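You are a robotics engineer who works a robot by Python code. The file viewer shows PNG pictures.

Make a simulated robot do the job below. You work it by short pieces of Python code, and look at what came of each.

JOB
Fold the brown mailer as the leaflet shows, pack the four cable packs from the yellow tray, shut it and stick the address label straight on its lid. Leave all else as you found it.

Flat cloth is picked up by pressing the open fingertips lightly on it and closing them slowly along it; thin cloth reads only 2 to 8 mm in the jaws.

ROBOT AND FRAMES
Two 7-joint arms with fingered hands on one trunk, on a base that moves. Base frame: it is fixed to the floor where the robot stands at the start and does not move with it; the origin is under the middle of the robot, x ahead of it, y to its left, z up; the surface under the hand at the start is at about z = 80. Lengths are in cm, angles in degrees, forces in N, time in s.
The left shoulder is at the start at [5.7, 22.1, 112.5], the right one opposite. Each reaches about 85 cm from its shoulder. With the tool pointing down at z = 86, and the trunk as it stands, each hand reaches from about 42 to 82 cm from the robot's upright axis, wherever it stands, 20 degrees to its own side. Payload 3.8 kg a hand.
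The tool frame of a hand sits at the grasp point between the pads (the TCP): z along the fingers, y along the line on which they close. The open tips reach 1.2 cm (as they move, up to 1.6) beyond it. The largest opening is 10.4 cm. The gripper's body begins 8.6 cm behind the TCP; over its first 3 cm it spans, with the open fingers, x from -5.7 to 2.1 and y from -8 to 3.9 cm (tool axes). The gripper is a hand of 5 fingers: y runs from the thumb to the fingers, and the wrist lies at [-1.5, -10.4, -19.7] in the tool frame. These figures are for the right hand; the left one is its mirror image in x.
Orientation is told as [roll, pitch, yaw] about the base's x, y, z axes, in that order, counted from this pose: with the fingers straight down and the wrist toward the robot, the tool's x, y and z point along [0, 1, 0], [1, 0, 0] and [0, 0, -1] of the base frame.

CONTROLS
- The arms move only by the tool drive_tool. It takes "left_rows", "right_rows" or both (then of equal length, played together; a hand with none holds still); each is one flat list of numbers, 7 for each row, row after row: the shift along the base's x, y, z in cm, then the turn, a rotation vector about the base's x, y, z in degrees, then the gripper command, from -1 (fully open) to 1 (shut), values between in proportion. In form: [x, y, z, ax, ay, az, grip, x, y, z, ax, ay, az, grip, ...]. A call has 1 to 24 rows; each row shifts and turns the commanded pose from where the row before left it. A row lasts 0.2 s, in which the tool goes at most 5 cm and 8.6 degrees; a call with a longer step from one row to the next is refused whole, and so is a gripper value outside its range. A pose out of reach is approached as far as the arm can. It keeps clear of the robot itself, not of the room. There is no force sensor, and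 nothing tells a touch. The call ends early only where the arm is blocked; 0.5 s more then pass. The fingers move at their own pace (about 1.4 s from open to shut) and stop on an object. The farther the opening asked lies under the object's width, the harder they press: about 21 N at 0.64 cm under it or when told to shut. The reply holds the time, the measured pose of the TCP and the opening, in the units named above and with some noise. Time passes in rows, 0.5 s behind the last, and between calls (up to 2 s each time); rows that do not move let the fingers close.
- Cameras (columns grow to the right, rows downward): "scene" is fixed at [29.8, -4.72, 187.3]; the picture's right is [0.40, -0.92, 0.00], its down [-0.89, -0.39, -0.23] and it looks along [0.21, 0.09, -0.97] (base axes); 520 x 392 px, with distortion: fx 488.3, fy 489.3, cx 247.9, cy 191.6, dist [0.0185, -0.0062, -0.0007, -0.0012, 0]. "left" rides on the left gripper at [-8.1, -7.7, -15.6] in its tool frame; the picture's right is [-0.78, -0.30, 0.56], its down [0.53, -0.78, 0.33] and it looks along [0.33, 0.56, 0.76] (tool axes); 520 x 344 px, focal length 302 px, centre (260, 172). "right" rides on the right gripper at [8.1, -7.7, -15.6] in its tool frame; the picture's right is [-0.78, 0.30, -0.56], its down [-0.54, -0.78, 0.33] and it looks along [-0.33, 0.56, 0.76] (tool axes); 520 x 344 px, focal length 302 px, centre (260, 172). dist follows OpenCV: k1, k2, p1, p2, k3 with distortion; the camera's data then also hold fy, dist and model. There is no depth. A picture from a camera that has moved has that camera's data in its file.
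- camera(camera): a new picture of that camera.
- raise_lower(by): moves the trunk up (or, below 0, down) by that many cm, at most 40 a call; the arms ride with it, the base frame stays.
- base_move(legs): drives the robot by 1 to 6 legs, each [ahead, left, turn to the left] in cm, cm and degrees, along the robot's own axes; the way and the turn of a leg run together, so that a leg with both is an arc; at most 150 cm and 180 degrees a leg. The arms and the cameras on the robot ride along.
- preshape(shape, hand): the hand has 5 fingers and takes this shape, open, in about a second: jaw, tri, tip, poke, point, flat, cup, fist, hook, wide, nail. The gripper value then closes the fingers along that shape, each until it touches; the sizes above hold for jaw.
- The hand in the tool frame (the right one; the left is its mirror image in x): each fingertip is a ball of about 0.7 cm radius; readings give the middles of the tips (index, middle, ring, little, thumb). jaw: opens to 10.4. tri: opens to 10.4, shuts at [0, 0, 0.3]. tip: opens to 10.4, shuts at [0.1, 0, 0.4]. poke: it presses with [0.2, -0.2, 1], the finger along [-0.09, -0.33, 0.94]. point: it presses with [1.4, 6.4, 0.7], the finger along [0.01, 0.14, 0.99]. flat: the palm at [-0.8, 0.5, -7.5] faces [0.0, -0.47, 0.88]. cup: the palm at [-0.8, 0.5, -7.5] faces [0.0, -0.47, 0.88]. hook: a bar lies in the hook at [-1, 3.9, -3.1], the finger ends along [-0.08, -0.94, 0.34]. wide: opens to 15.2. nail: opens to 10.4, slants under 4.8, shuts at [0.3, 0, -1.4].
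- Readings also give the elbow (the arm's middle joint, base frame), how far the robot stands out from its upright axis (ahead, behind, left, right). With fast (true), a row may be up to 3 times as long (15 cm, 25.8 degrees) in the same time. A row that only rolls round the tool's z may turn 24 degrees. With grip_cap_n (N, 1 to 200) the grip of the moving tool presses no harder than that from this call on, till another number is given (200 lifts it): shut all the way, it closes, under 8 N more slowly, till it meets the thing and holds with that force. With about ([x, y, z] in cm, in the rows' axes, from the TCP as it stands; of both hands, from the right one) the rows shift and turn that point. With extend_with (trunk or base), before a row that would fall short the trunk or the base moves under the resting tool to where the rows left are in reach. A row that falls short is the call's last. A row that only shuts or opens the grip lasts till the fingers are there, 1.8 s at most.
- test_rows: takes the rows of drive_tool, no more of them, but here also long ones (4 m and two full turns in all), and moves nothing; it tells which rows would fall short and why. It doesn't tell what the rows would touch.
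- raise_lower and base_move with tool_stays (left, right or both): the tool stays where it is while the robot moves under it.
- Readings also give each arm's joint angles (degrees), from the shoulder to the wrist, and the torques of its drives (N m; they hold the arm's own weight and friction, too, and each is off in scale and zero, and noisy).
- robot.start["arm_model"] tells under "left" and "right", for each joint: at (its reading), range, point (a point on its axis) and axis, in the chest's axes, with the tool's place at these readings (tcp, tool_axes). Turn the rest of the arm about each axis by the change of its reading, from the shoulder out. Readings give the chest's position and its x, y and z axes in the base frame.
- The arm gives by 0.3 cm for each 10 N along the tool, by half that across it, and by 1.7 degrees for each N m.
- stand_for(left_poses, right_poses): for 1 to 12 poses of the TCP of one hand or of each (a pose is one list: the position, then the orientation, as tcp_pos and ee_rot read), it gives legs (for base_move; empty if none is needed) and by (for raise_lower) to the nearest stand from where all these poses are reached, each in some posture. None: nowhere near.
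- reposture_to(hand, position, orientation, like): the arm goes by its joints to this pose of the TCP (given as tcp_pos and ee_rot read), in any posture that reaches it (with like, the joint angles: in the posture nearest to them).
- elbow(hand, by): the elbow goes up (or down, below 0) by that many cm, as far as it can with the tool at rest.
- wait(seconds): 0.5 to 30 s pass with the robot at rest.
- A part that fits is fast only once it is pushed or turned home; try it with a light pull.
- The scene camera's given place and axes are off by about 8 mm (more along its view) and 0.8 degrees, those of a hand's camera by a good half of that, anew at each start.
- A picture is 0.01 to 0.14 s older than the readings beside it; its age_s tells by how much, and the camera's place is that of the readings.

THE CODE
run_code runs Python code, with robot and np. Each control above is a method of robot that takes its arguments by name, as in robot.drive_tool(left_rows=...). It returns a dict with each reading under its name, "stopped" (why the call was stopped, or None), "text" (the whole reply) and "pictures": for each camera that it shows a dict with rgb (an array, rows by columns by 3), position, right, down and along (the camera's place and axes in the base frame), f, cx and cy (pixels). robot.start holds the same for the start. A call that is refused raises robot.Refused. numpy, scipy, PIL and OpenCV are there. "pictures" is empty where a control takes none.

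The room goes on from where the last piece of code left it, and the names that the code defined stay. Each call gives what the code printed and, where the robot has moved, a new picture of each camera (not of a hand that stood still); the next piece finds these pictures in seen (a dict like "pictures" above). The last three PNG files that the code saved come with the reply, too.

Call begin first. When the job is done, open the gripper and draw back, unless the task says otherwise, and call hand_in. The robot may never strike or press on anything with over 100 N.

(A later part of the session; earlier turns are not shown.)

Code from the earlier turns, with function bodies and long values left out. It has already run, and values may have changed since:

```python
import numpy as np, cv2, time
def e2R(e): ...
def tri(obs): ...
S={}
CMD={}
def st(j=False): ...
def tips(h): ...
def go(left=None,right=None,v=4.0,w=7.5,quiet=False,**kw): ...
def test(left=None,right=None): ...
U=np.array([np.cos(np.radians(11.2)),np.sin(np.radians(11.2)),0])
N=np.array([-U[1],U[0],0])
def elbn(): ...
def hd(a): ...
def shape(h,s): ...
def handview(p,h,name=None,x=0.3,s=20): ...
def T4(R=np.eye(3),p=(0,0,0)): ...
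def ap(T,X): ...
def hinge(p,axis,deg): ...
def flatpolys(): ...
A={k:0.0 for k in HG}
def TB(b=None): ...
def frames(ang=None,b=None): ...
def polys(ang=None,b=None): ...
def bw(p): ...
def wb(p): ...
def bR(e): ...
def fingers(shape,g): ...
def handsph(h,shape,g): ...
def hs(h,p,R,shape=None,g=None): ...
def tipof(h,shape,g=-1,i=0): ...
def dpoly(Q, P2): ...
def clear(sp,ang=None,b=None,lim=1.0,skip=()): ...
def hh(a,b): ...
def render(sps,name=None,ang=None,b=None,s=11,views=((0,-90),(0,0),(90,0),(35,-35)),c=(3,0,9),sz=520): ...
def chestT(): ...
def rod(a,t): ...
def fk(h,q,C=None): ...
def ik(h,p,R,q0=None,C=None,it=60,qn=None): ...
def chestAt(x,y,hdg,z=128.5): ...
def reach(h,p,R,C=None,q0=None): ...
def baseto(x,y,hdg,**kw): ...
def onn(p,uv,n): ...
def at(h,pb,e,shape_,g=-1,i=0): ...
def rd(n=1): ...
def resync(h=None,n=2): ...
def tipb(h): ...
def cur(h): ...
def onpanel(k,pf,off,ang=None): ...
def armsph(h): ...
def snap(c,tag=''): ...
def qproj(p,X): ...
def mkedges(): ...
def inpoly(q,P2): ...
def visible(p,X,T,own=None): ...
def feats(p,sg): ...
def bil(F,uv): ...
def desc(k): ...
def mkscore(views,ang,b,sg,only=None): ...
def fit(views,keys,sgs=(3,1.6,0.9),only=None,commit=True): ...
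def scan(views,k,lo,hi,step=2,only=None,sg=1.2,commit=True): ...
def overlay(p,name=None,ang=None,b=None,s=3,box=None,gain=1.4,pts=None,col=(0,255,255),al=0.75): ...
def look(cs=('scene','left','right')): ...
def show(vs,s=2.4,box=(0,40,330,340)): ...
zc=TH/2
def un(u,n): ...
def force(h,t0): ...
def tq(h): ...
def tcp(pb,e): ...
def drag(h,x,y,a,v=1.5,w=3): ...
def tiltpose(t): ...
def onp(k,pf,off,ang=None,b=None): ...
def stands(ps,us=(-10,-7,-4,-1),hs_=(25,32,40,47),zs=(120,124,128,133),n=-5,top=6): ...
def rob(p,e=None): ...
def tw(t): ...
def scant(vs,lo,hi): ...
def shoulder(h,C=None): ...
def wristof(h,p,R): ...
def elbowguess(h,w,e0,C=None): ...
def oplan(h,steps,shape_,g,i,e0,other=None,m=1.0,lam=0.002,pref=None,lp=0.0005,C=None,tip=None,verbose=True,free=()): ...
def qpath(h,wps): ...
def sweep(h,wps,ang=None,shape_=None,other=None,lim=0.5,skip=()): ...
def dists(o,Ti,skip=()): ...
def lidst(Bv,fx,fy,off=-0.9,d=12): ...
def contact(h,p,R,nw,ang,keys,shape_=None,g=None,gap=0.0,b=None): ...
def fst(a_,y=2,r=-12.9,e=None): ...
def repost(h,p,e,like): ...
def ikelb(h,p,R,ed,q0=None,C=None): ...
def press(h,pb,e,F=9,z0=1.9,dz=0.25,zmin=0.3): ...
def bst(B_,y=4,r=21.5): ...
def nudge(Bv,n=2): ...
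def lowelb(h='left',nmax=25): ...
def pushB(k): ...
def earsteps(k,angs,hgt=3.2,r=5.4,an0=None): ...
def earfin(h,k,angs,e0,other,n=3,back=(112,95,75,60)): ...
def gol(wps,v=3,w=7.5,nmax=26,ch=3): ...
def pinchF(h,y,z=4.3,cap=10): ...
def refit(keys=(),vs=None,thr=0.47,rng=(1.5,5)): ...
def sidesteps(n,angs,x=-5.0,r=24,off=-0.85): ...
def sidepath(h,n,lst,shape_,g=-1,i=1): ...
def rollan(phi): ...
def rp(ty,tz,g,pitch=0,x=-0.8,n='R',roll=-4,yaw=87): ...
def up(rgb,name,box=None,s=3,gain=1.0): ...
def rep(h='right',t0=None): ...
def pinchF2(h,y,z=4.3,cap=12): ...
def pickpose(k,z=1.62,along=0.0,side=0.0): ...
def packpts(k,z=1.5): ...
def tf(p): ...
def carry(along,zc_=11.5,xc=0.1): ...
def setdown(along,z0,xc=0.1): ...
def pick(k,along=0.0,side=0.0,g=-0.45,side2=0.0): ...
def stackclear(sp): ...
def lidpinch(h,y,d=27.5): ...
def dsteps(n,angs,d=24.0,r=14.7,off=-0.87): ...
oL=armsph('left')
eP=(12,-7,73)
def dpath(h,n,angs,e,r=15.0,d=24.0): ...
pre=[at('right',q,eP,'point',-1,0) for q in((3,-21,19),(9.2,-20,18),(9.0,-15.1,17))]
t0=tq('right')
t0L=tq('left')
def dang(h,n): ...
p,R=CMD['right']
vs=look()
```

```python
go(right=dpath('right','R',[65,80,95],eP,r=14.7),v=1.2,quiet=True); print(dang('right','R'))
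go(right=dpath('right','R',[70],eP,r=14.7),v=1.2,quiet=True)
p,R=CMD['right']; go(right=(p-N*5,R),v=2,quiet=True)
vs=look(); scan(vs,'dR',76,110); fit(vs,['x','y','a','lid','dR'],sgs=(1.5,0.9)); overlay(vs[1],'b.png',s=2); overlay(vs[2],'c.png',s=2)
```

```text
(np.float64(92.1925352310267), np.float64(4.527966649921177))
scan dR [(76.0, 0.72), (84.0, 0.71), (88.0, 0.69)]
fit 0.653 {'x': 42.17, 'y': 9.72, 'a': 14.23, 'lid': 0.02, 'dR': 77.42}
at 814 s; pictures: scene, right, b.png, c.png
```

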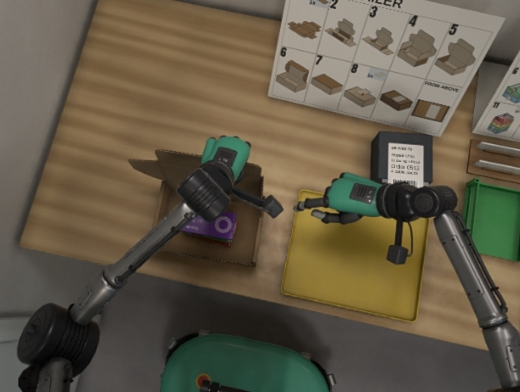

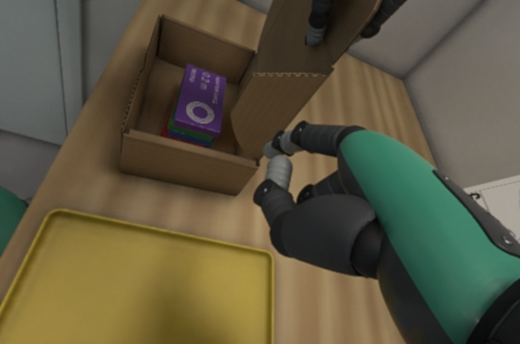

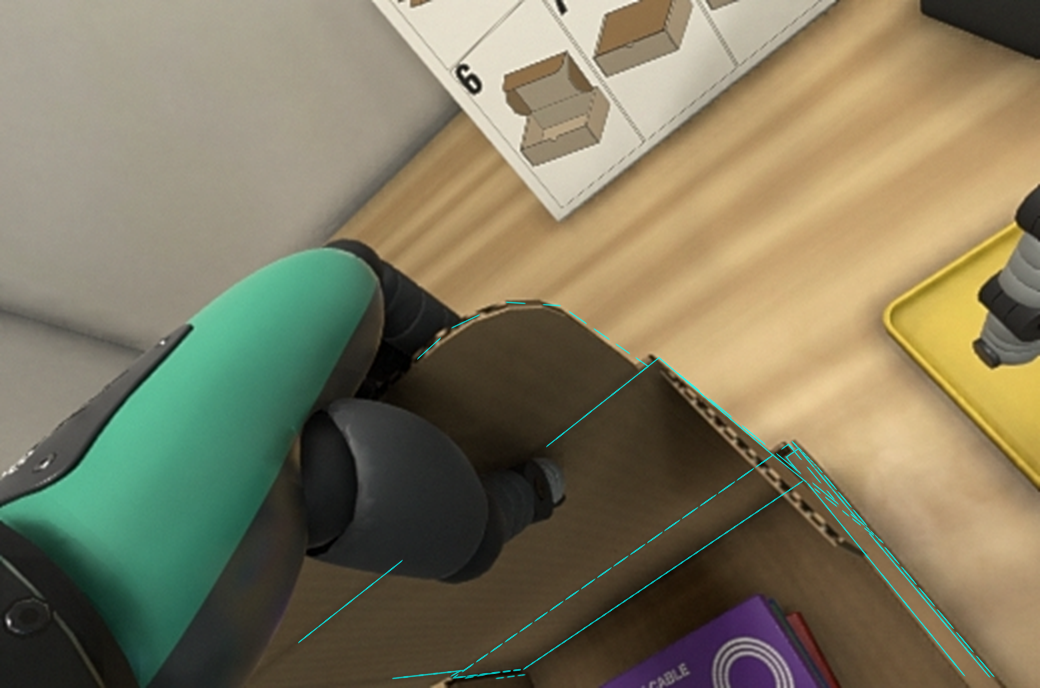

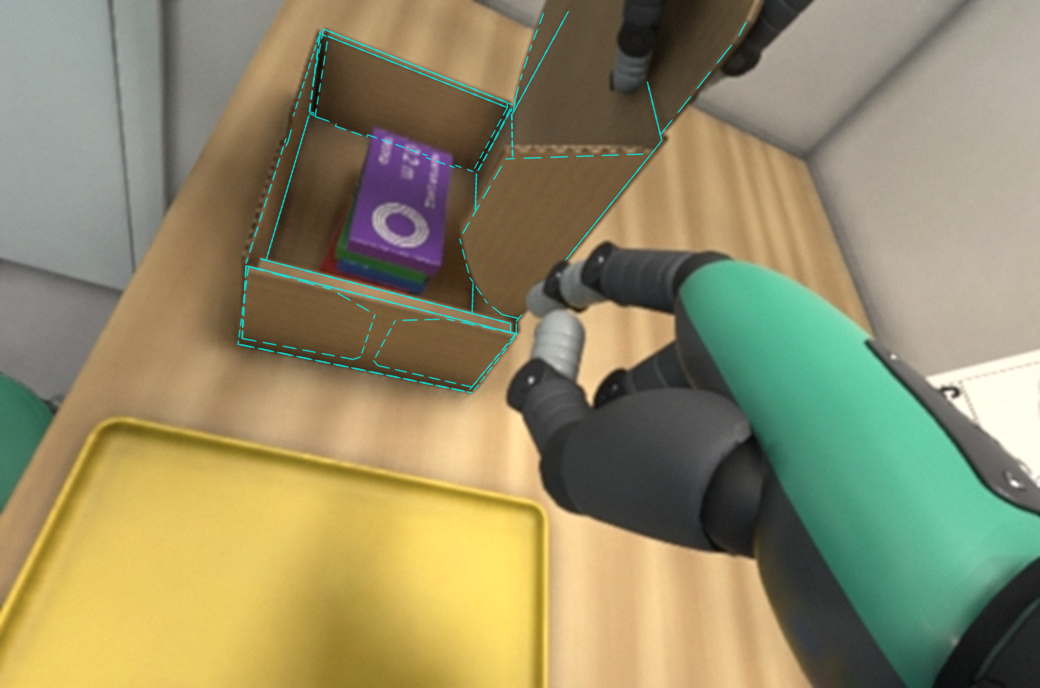

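```python
def flapang(n,obs):
    X,e=tri(obs); q=ap(np.linalg.inv(frames()['lid']),X); s=1 if n=='L' else -1
    print('pt',q,e,'angle %.1f'%np.degrees(np.arctan2(q[2]-zc,s*q[1]-10.1))); return q
flapang('R',[(vs[1],((843-.5)/2,(545-.5)/2)),(vs[2],((513-.5)/2,(148-.5)/2))])
flapang('R',[(vs[1],((664-.5)/2,(370-.5)/2)),(vs[2],((658-.5)/2,(150-.5)/2))])
overlay(vs[1],'b.png',s=6,box=(300,150,470,320),ang={'dR':86}); overlay(vs[2],'c.png',s=6,box=(200,40,360,190),ang={'dR':86})
```

```text
pt [ 25.55 -10.77   6.08] [np.float64(4.9), np.float64(2.8)] angle 83.5
pt [27.56 -9.98  0.08] [np.float64(3.0), np.float64(2.1)] angle -151.3
at 814 s; pictures: b.png, c.png
```

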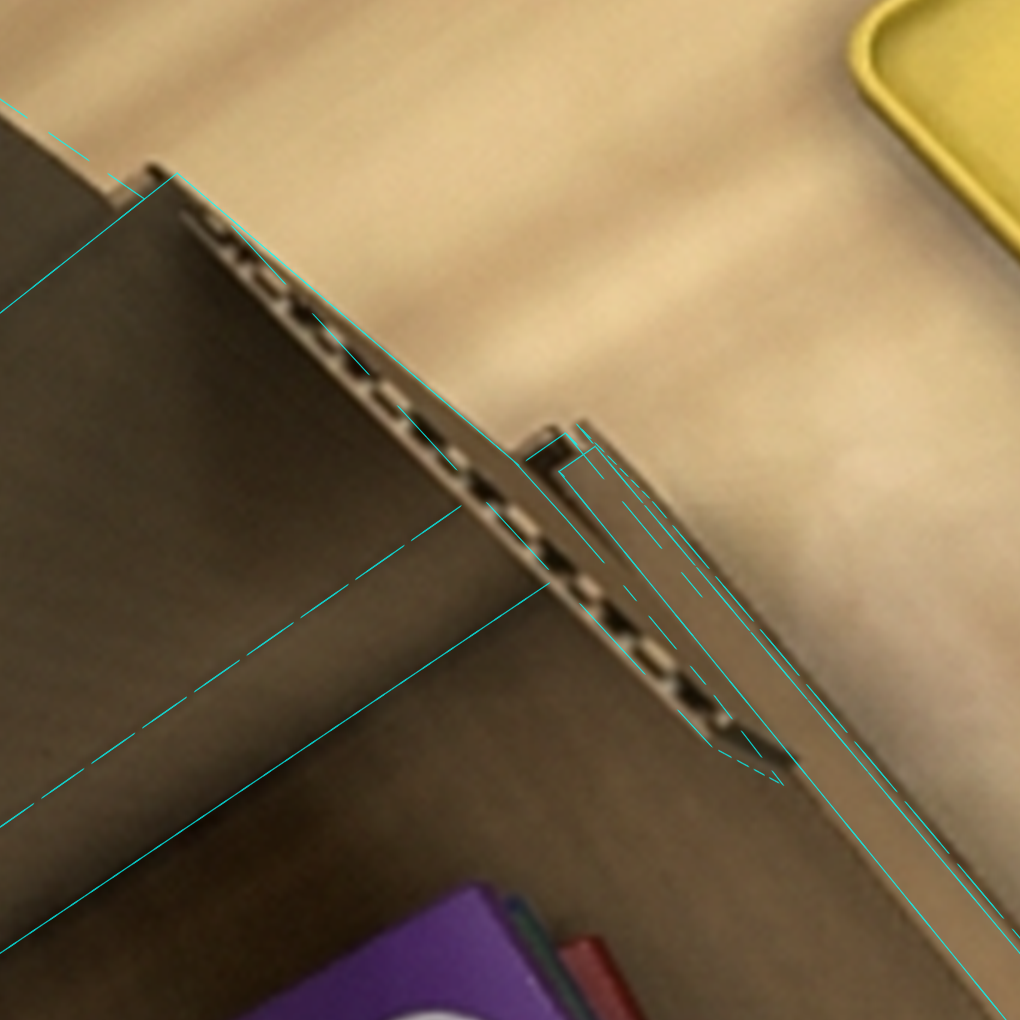

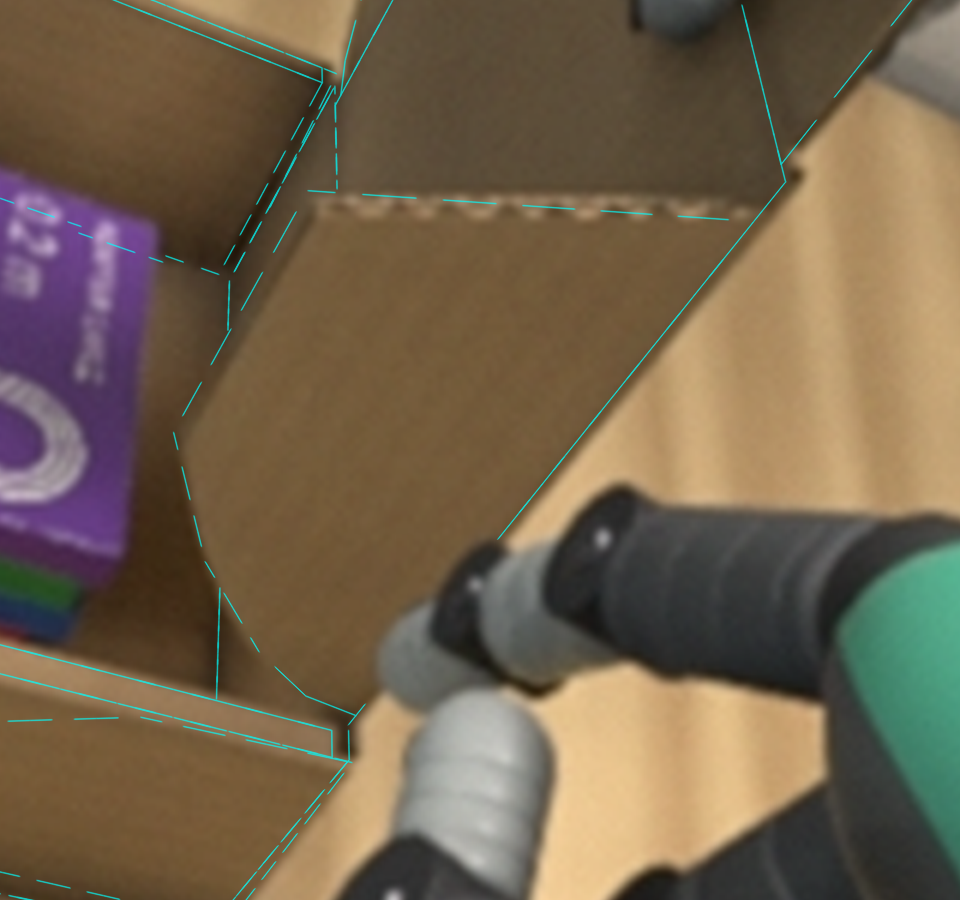

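```python
A['dR']=83.0
p,R=CMD['right']; go(right=[(p-N*3-U*10,R),(un(36,-26)+[0,0,102],e2R((0,0,35)))],v=4,quiet=True)
c=un(43.3,1.0); drag('left',c[0],c[1],32,v=0.8,w=2.5)
vs=refit(['lid']); show(vs)
hr=lidpinch('right',5.2,d=27.6); spR=hs('right',*hr,'jaw',1)
for hd_,n_ in((11,-15.5),(22,-13),(28,-12)):
    rb=un(-5,n_); C=chestAt(rb[0],rb[1],hd_,128.4); print(hd_,reach('right',*hr,C),reach('right',hr[0]+[0,0,9],hr[1],C))
    for q in dpath('left','L',[0,60,122],(-12,-7,-73)): print('   ',reach('left',*q,C),tf(wristof('left',*q)))
```

```text
left at [ 51.8    9.34 100.81] [-0.2, 1.8, 24.4] err [0.18 0.13 0.1 ] [-0.16 -0.14 -0.17] gap 0.0 elbn 16.4
fit 0.680 {'x': 42.55, 'y': 9.7, 'a': 29.85, 'lid': 0.15}
u 43.6 n 1.3 a 29.9 score 0.68
11 e 0.0 q [ 79. -22. -83.  39.  50. -60.  43.] elb [ 27. -19. 123.] n -24 e 0.0 q [ 85. -22. -74.  43.  50. -70.  40.] elb [ 27. -19. 126.] n -24
    e 0.0 q [ 34.  52. -18.  63.  98. -84. -64.] elb [  4.  30. 114.] n 29 [[41.44 37.5  33.49]]
    e 0.0 q [ 20.  58. -13.  80. 102. -77. -57.] elb [ -1.  31. 114.] n 31 [[37.55 34.4  33.62]]
    e 0.0 q [ 21.  56. -16.  86.  99. -73. -50.] elb [ -1.  31. 113.] n 30 [[38.41 29.34 33.64]]
22 e 0.0 q [ 74.   2. -78.  66.  42. -70.  52.] elb [ 33. -21. 120.] n -27 e 0.0 q [ 82.   2. -74.  68.  48. -77.  50.] elb [ 34. -21. 124.] n -27
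    e 0.0 q [ 51.  35. -29.  53.  89. -85. -64.] elb [  4.  30. 114.] n 28 [[41.44 37.5  33.49]]
    e 0.0 q [ 39.  42. -27.  73.  92. -82. -55.] elb [ -1.  31. 112.] n 30 [[37.55 34.4  33.62]]
    e 0.0 q [ 39.  39. -30.  78.  89. -78. -49.] elb [ -0.  30. 111.] n 29 [[38.41 29.34 33.64]]
28 e 0.0 q [ 73.  13. -77.  77.  41. -73.  56.] elb [ 36. -22. 120.] n -28 e 0.0 q [ 81.  13. -73.  78.  48. -81.  54.] elb [ 37. -21. 124.] n -28
    e 0.0 q [ 58.  25. -33.  43.  86. -86. -67.] elb [  5.  29. 115.] n 27 [[41.44 37.5  33.49]]
    e 0.0 q [ 46.  33. -32.  67.  88. -83. -56.] elb [ -1.  30. 112.] n 29 [[37.55 34.4  33.62]]
    e 0.0 q [ 45.  30. -35.  72.  86. -80. -50.] elb [ -0.  29. 111.] n 28 [[38.41 29.34 33.64]]
at 820 s; pictures: scene, right, left, a.png, b.png, c.png
```

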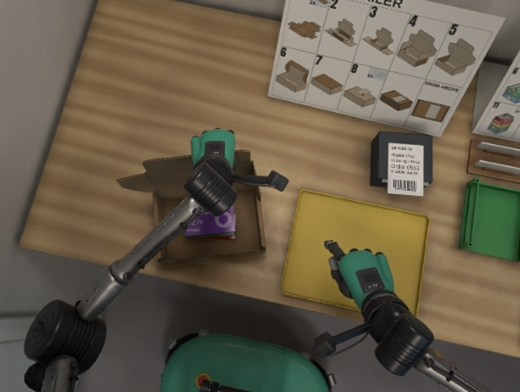

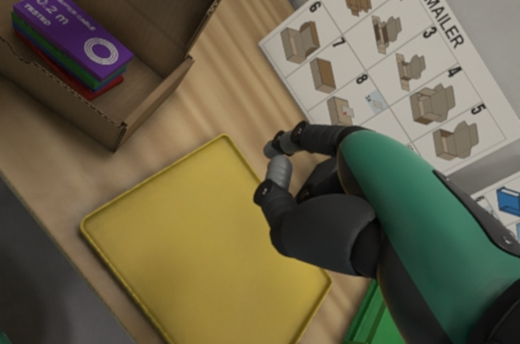

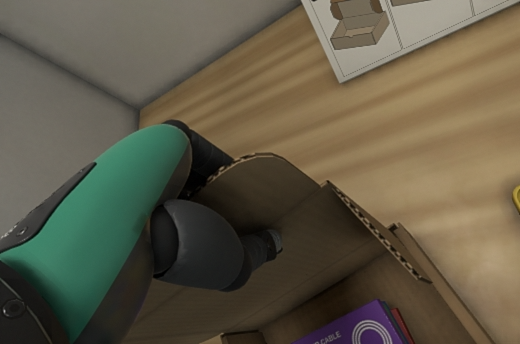

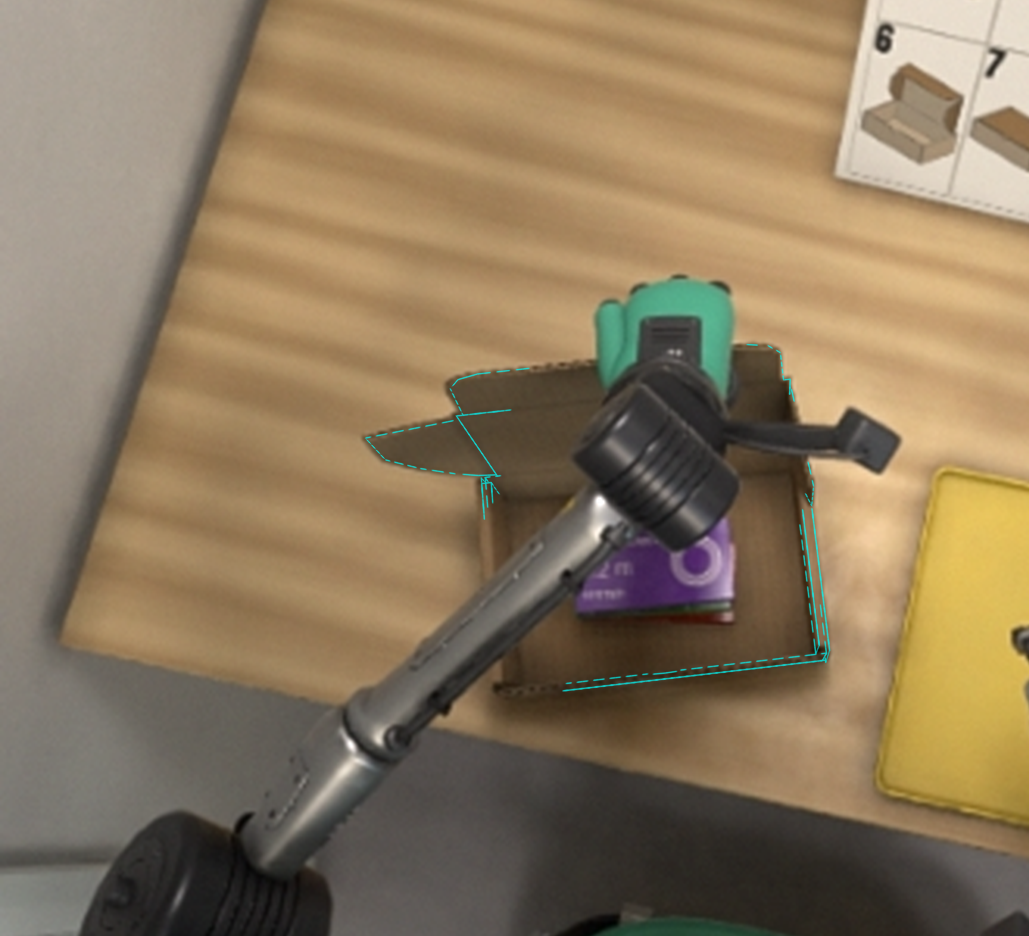

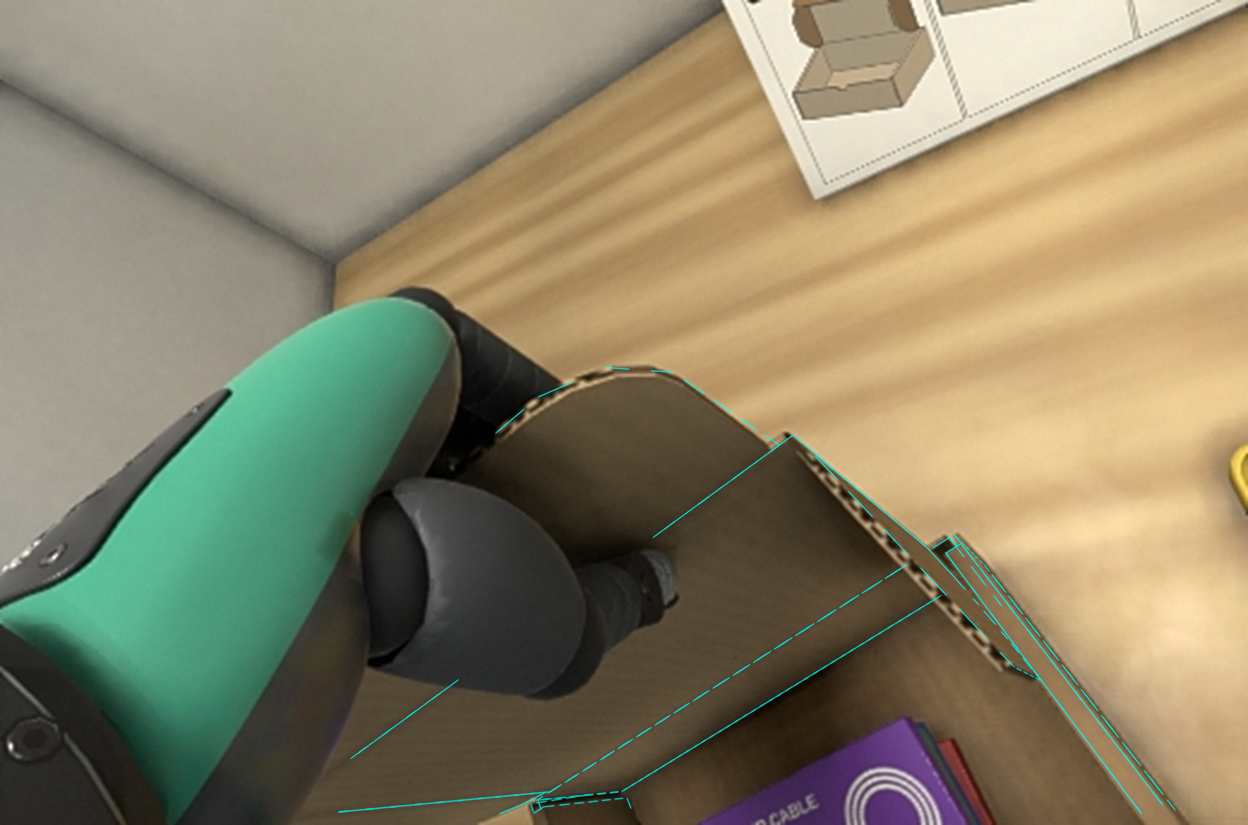

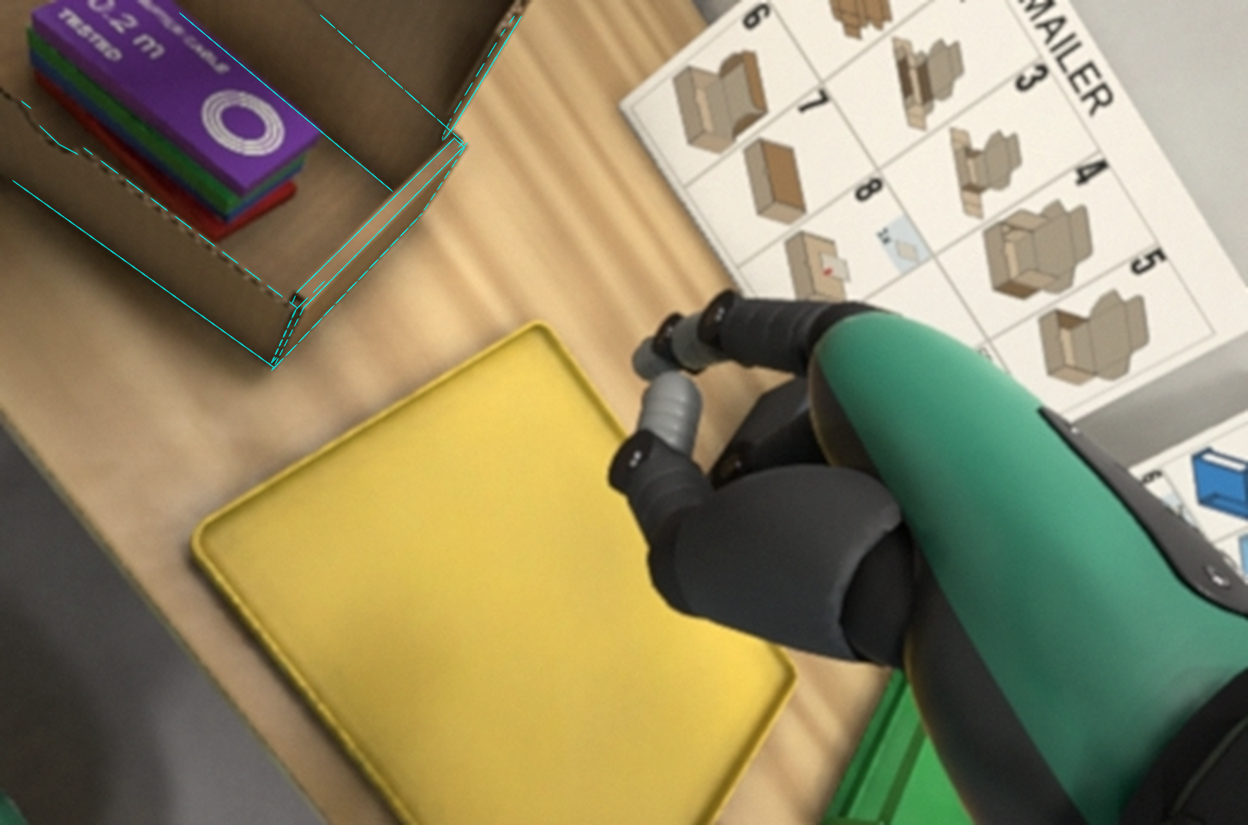

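```python
go(left=(None,None,0.1),quiet=True)
p,R=CMD['left']; w=[(p+[0,0,9.5],R),(un(38,12)+[0,0,111],e2R((0,0,-5))),(un(32,14)+[0,0,106],e2R((0,0,-20)))]
sweep('left',w); gol(w,v=3)
rb=un(-5,-13.5); baseto(rb[0],rb[1],20); resync(); st()
shape('right','jaw'); vs=refit(['lid','tuck']); oL=armsph('left')
hr=lidpinch('right',5.2,d=27.6); p,R=CMD['right']
w=[(np.r_[p[:2],111],R,0.1),(hr[0]+[0,0,10],hr[1])]
sweep('right',w,other=oL); test(right=w); print(tf(CMD['left'][0]))
```

```text
sweep left {}
left at [-6.76 15.61 26.02] err [ 0.24 -0.07  0.1 ] elbn 24.6 max 27.7
[] None [-2.29, -14.28, 20.0] elbn 26.5
left [22.73, 26.08, 106.03] [0.0, -0.1, -10.8] gap 4.75 jaw elb [-12.93, 24.45, 105.11]
right [40.44, -10.09, 102.16] [-0.2, -0.2, 44.4] gap 9.58 point elb [29.78, -51.33, 121.21]
t 831.1 stopped None base [-2.29, -14.29, 19.9] chest [-4.15, -15.14, 128.51]
fit 0.650 {'x': 42.43, 'y': 9.94, 'a': 29.62, 'lid': 0.11, 'tuck': -2.21}
u 43.5 n 1.5 a 29.6 score 0.65
sweep right {}
every row is in reach
right fingertips at the last pose, as now bent (base frame): [[51.0, 22.2, 110.2], [51.9, 20.7, 110.1], [52.5, 19.3, 110.4], [53.4, 17.9, 112.2], [41.7, 14.8, 110.6]]
[[27.36 21.18 25.95]]
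at 832 s; pictures: scene, right, left
```

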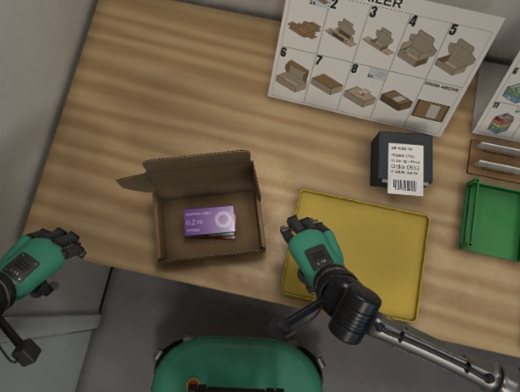

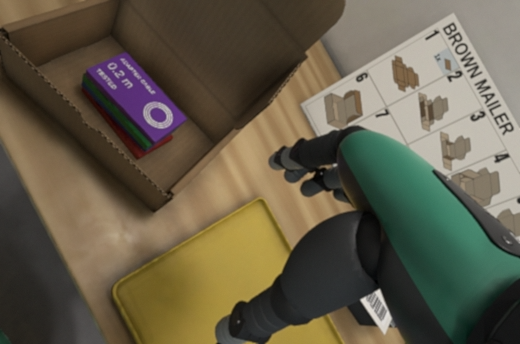

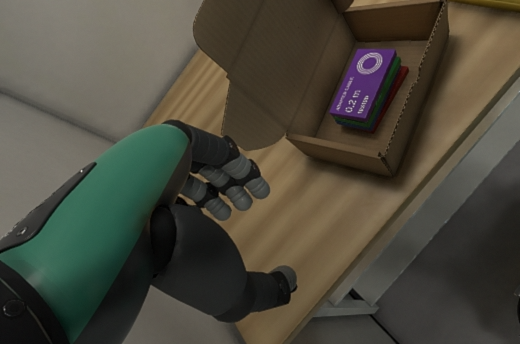

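```python
go(right=w,v=4,w=7)
go(right=hr,v=2); go(right=(None,None,0.7),quiet=True,grip_cap_n=200); go(right=(None,None,1),quiet=True); print(S['right_fingertips'])
vs=refit(['lid','dL']); oR=armsph('right')
stp=dsteps('L',[-8,5,20,35,50,65,80,95,108,122],r=15.0)
stp[0]=(stp[0][0],{'dL':A['dL']})
wl=oplan('left',stp,'point',-1,0,(-12,-7,-60),other=oR,m=0.8,pref=(-12,-7,-58),lp=0.002)
for q in wl: print(tf(wristof('left',*q)),end='')
st()
```

```text
right at [ 46.5   18.32 110.69] [0.1, 1.5, 35.8] err [-0.04  0.06 -0.02] [ 0.14 -0.03  0.38] gap 4.68 
right at [ 46.47  18.42 100.66] [0.1, 1.5, 35.8] err [-0.07  0.16 -0.05] [ 0.14 -0.03  0.38] gap 4.68 
[[0.72, 0.57, 0.38], [-1.01, 0.52, 0.28], [-2.61, 0.29, 0.02], [-4.33, 0.28, -1.18], [0.2, -0.64, 0.28]]
fit 0.631 {'x': 42.38, 'y': 10.18, 'a': 28.56, 'lid': 0.71, 'dL': 0.46}
u 43.5 n 1.8 a 28.6 score 0.63
0 [ 9.  14.8 17. ] [ -9.  -5. -57.] c 0.03 worst wrist-wall 1.57 d 53 flex 78 other 8.1
1 [ 7.9 15.1 17. ] [-11.  -3. -58.] c 0.11 worst index2-dL 0.25 d 53 flex 82 other 8.3
2 [ 6.6 15.  17.1] [-11.  -5. -58.] c 0.02 worst index2-dL 0.19 d 52 flex 81 other 8.3
3 [ 5.4 14.6 17.1] [-12.  -6. -58.] c 0.01 worst index2-dL 0.32 d 51 flex 81 other 8.2
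4 [ 4.3 13.9 17.1] [-12.  -7. -58.] c 0.00 worst index3-dL 0.03 d 50 flex 80 other 8.0
5 [ 3.4 13.  17.1] [-12.  -7. -58.] c 0.00 worst index3-dL 0.03 d 49 flex 79 other 7.6
6 [ 2.8 11.8 17.1] [-12.  -7. -58.] c 0.00 worst index3-dL 0.03 d 48 flex 78 other 6.9
7 [ 2.5 10.5 17.1] [-12.  -7. -58.] c 0.00 worst index3-dL 0.03 d 47 flex 77 other 6.1
8 [ 2.6  9.4 17.1] [-12.  -7. -58.] c 0.00 worst index3-dL 0.03 d 47 flex 75 other 5.2
9 [ 2.9  8.2 17.1] [-12.  -7. -58.] c 0.00 worst index3-dL 0.03 d 47 flex 74 other 4.1
[[37.36 34.93 34.34]][[37.38 34.95 34.87]][[35.76 34.9  34.3 ]][[34.63 34.53 33.91]][[33.72 33.72 33.71]][[33.16 32.54 33.72]][[32.93 31.27 33.73]][[33.04 29.97 33.74]][[33.4  28.9  33.74]][[34.05 27.88 33.73]]left [22.74, 26.08, 106.03] [0.0, -0.1, -10.8] gap 4.75 jaw elb [-12.96, 24.54, 105.18]
right [46.52, 18.4, 100.62] [-0.1, 1.6, 35.5] gap 0.0 jaw elb [32.42, -20.74, 122.88]
t 840.6 stopped None base [-2.29, -14.28, 19.9] chest [-4.15, -15.05, 128.65]
at 841 s; pictures: scene, right
```

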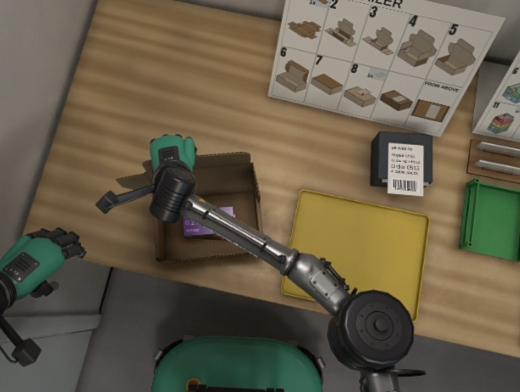

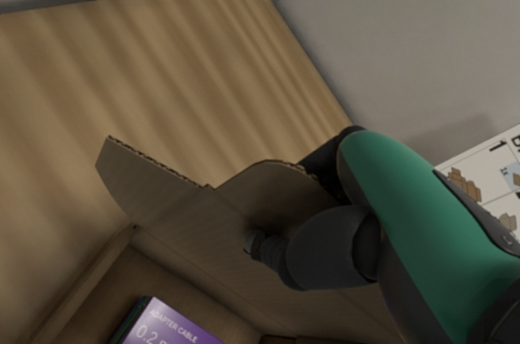

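```python
shape('left','point'); eQ=(-11,-4,-57)
pre=[at('left',q,eQ,'point',-1,0) for q in((1,17,22.5),(9.3,15.4,22.0),(9.1,15.0,17))]
r_=sweep('left',pre,other=oR,lim=0.4); test(left=pre)
if not [k for k in r_ if k not in('wall',)] :
    gol(pre[:2],v=3,nmax=28); go(left=pre[2],v=1.5); t0=tq('left')
    go(left=wl[1:6],v=1.0); print(force('left',t0),S['right_fingertips'],elbn())
    A.update(dL=52,lid=-3.5); vs=refit(['lid']); a_,r_=dang('left','L'); print(a_,r_); A['dL']=a_; show(vs)
```

```text
sweep left {}
every row is in reach
left fingertips at the last pose, as now bent (base frame): [[43.1, 27.6, 97.1], [38.2, 34.1, 101.2], [38.8, 35.6, 101.8], [39.3, 36.7, 101.6], [40.4, 29.2, 99.6]]
left at [ 6.94 21.13 21.2 ] err [ 0.06 -0.25 -0.08] elbn 26.1 max 27.3
left at [38.35 31.71 96.47] [-11.0, -3.9, -28.4] err [ 0.03 -0.15  0.11] [0.05 0.09 0.04] gap 9.59 elbn 25.6
left at [34.3  27.55 96.11] [-12.1, -6.7, -29.0] err [-0.11  0.14 -0.05] [-0.24  0.07  0.41] gap 9.59 elbn 25.2
[2.07 3.02 1.14] [[0.21, 0.47, 0.33], [-1.12, 0.54, 0.44], [-2.67, 0.3, 0.11], [-4.38, 0.22, -1.26], [-0.11, -0.69, 0.33]] 25.2
fit 0.628 {'x': 42.3, 'y': 9.58, 'a': 31.1, 'lid': -1.87}
u 43.4 n 1.2 a 31.1 score 0.63
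55.66685444559777 5.097561388748237
at 849 s; pictures: scene, left, a.png, b.png, c.png
```

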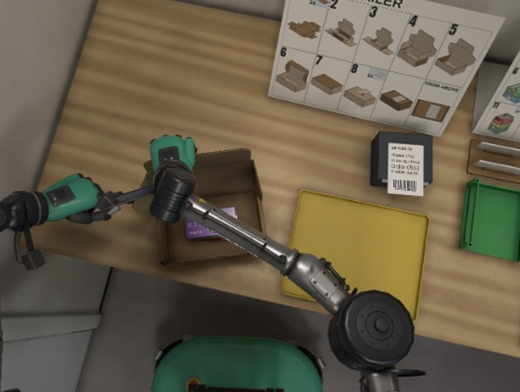

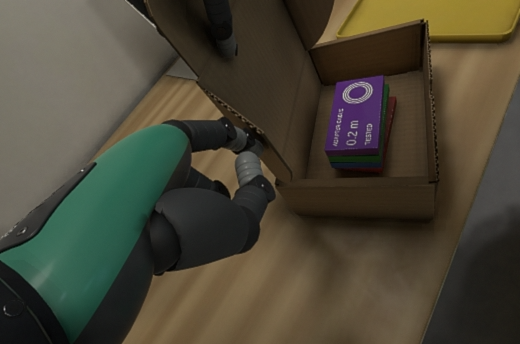

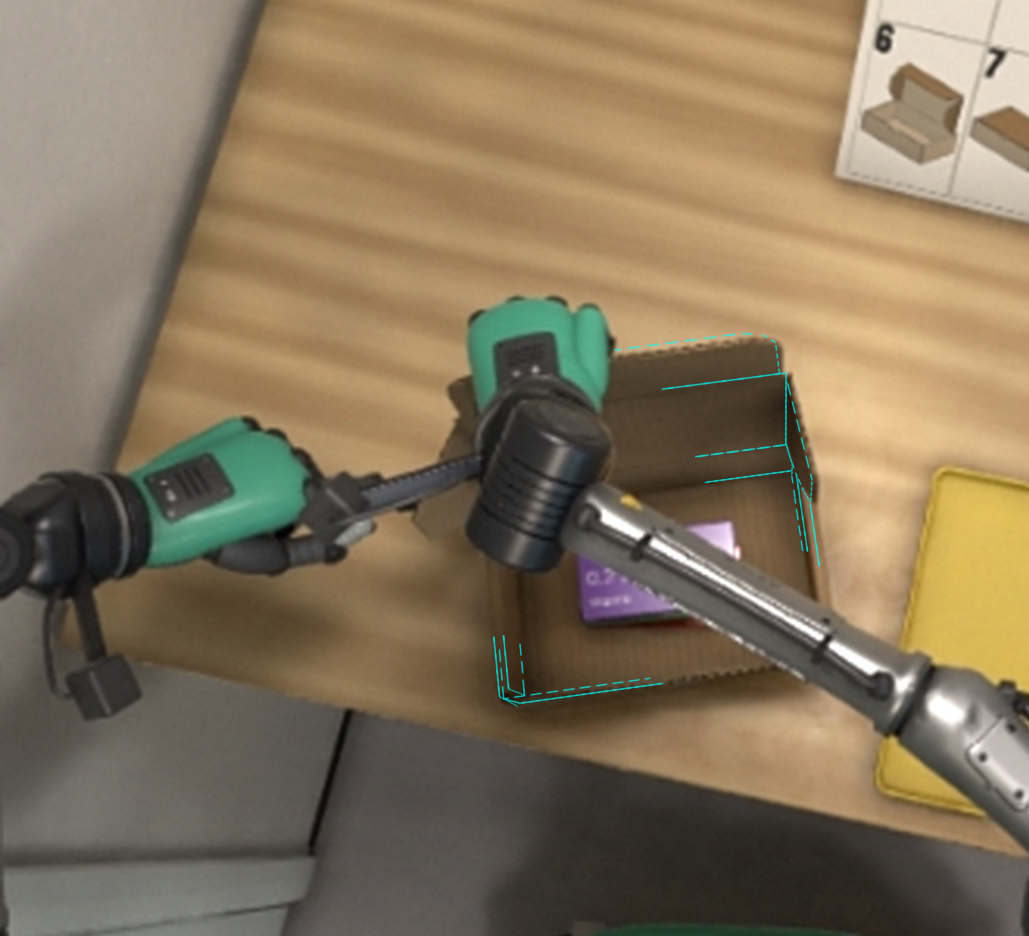

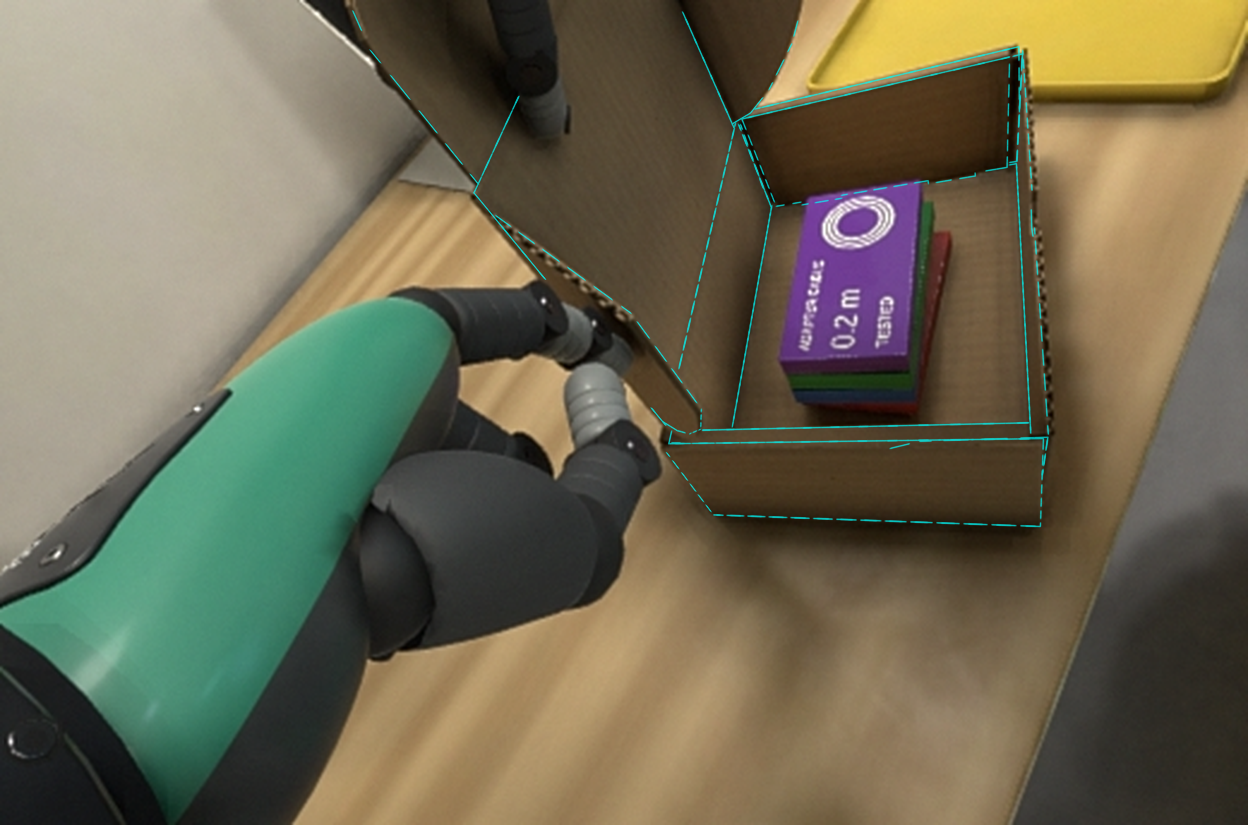

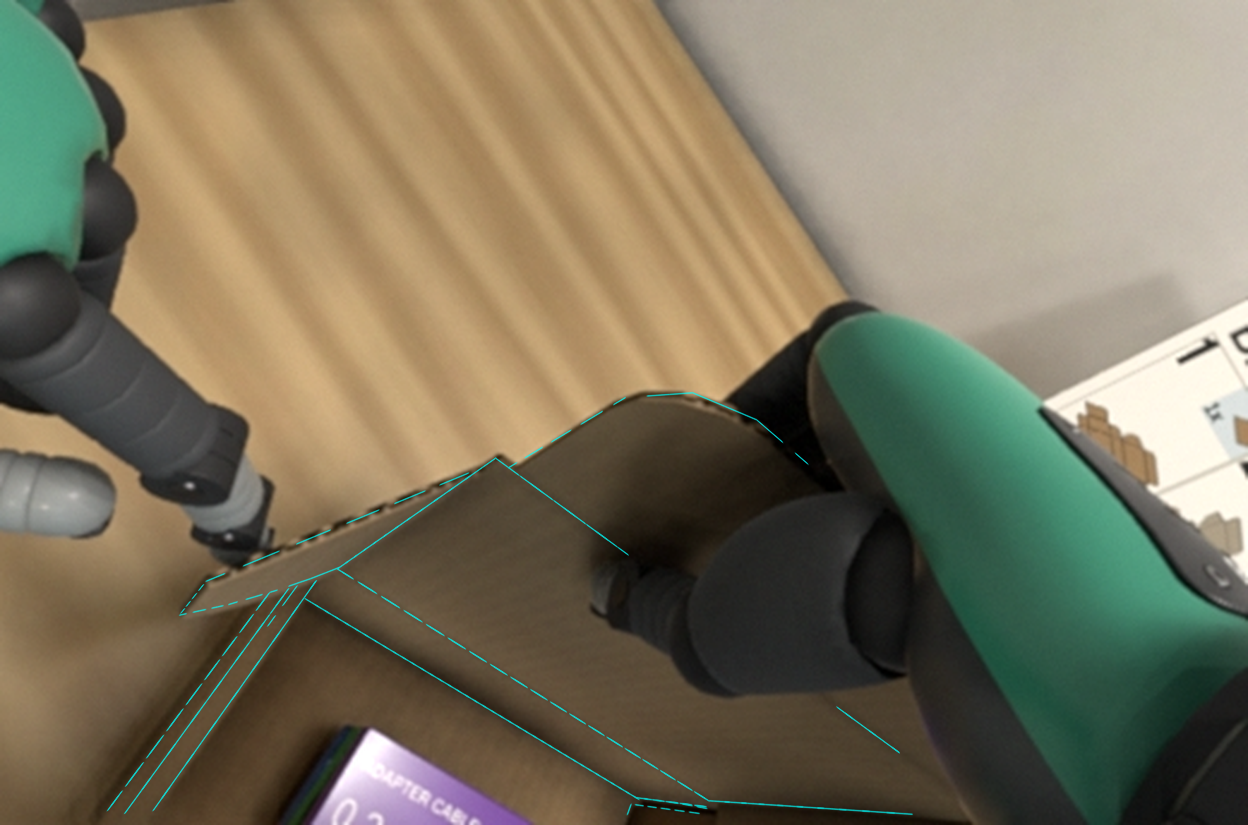

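```python
eQ=(-12,-7,-58)
go(left=dpath('left','L',[72,87,102],eQ,r=14.8),v=1.0,quiet=True); A['dL']=100
vs=look(); fit(vs,['x','y','a','lid'],sgs=(1.5,0.9)); print(dang('left','L'))
go(left=dpath('left','L',[112,123],eQ,r=14.8),v=0.8,quiet=True); rd(1); A['dL']=122
vs=look(); fit(vs,['x','y','a','lid'],sgs=(1.5,0.9)); print(dang('left','L')); overlay(vs[2],'a.png',s=2)
go(left=dpath('left','L',[105,90,75,65],eQ,r=14.9),v=1.2,quiet=True)
p,R=CMD['left']; go(left=(p+N*2-U*5,R),v=2,quiet=True); A['dL']=84
vs=look(); fit(vs,['x','y','a','lid','dL'],sgs=(1.5,0.9)); overlay(vs[1],'b.png',s=2); overlay(vs[2],'c.png',s=2); print(elbn())
```

```text
fit 0.640 {'x': 42.31, 'y': 9.79, 'a': 30.17, 'lid': -0.81}
(np.float64(102.9529433105066), np.float64(4.925284285110001))
fit 0.637 {'x': 42.59, 'y': 9.92, 'a': 29.81, 'lid': 0.5}
(np.float64(120.80062005742225), np.float64(4.821181444309522))
fit 0.651 {'x': 42.48, 'y': 10.0, 'a': 28.59, 'lid': 0.48, 'dL': 80.02}
26.0
at 855 s; pictures: scene, left, a.png, b.png, c.png
```

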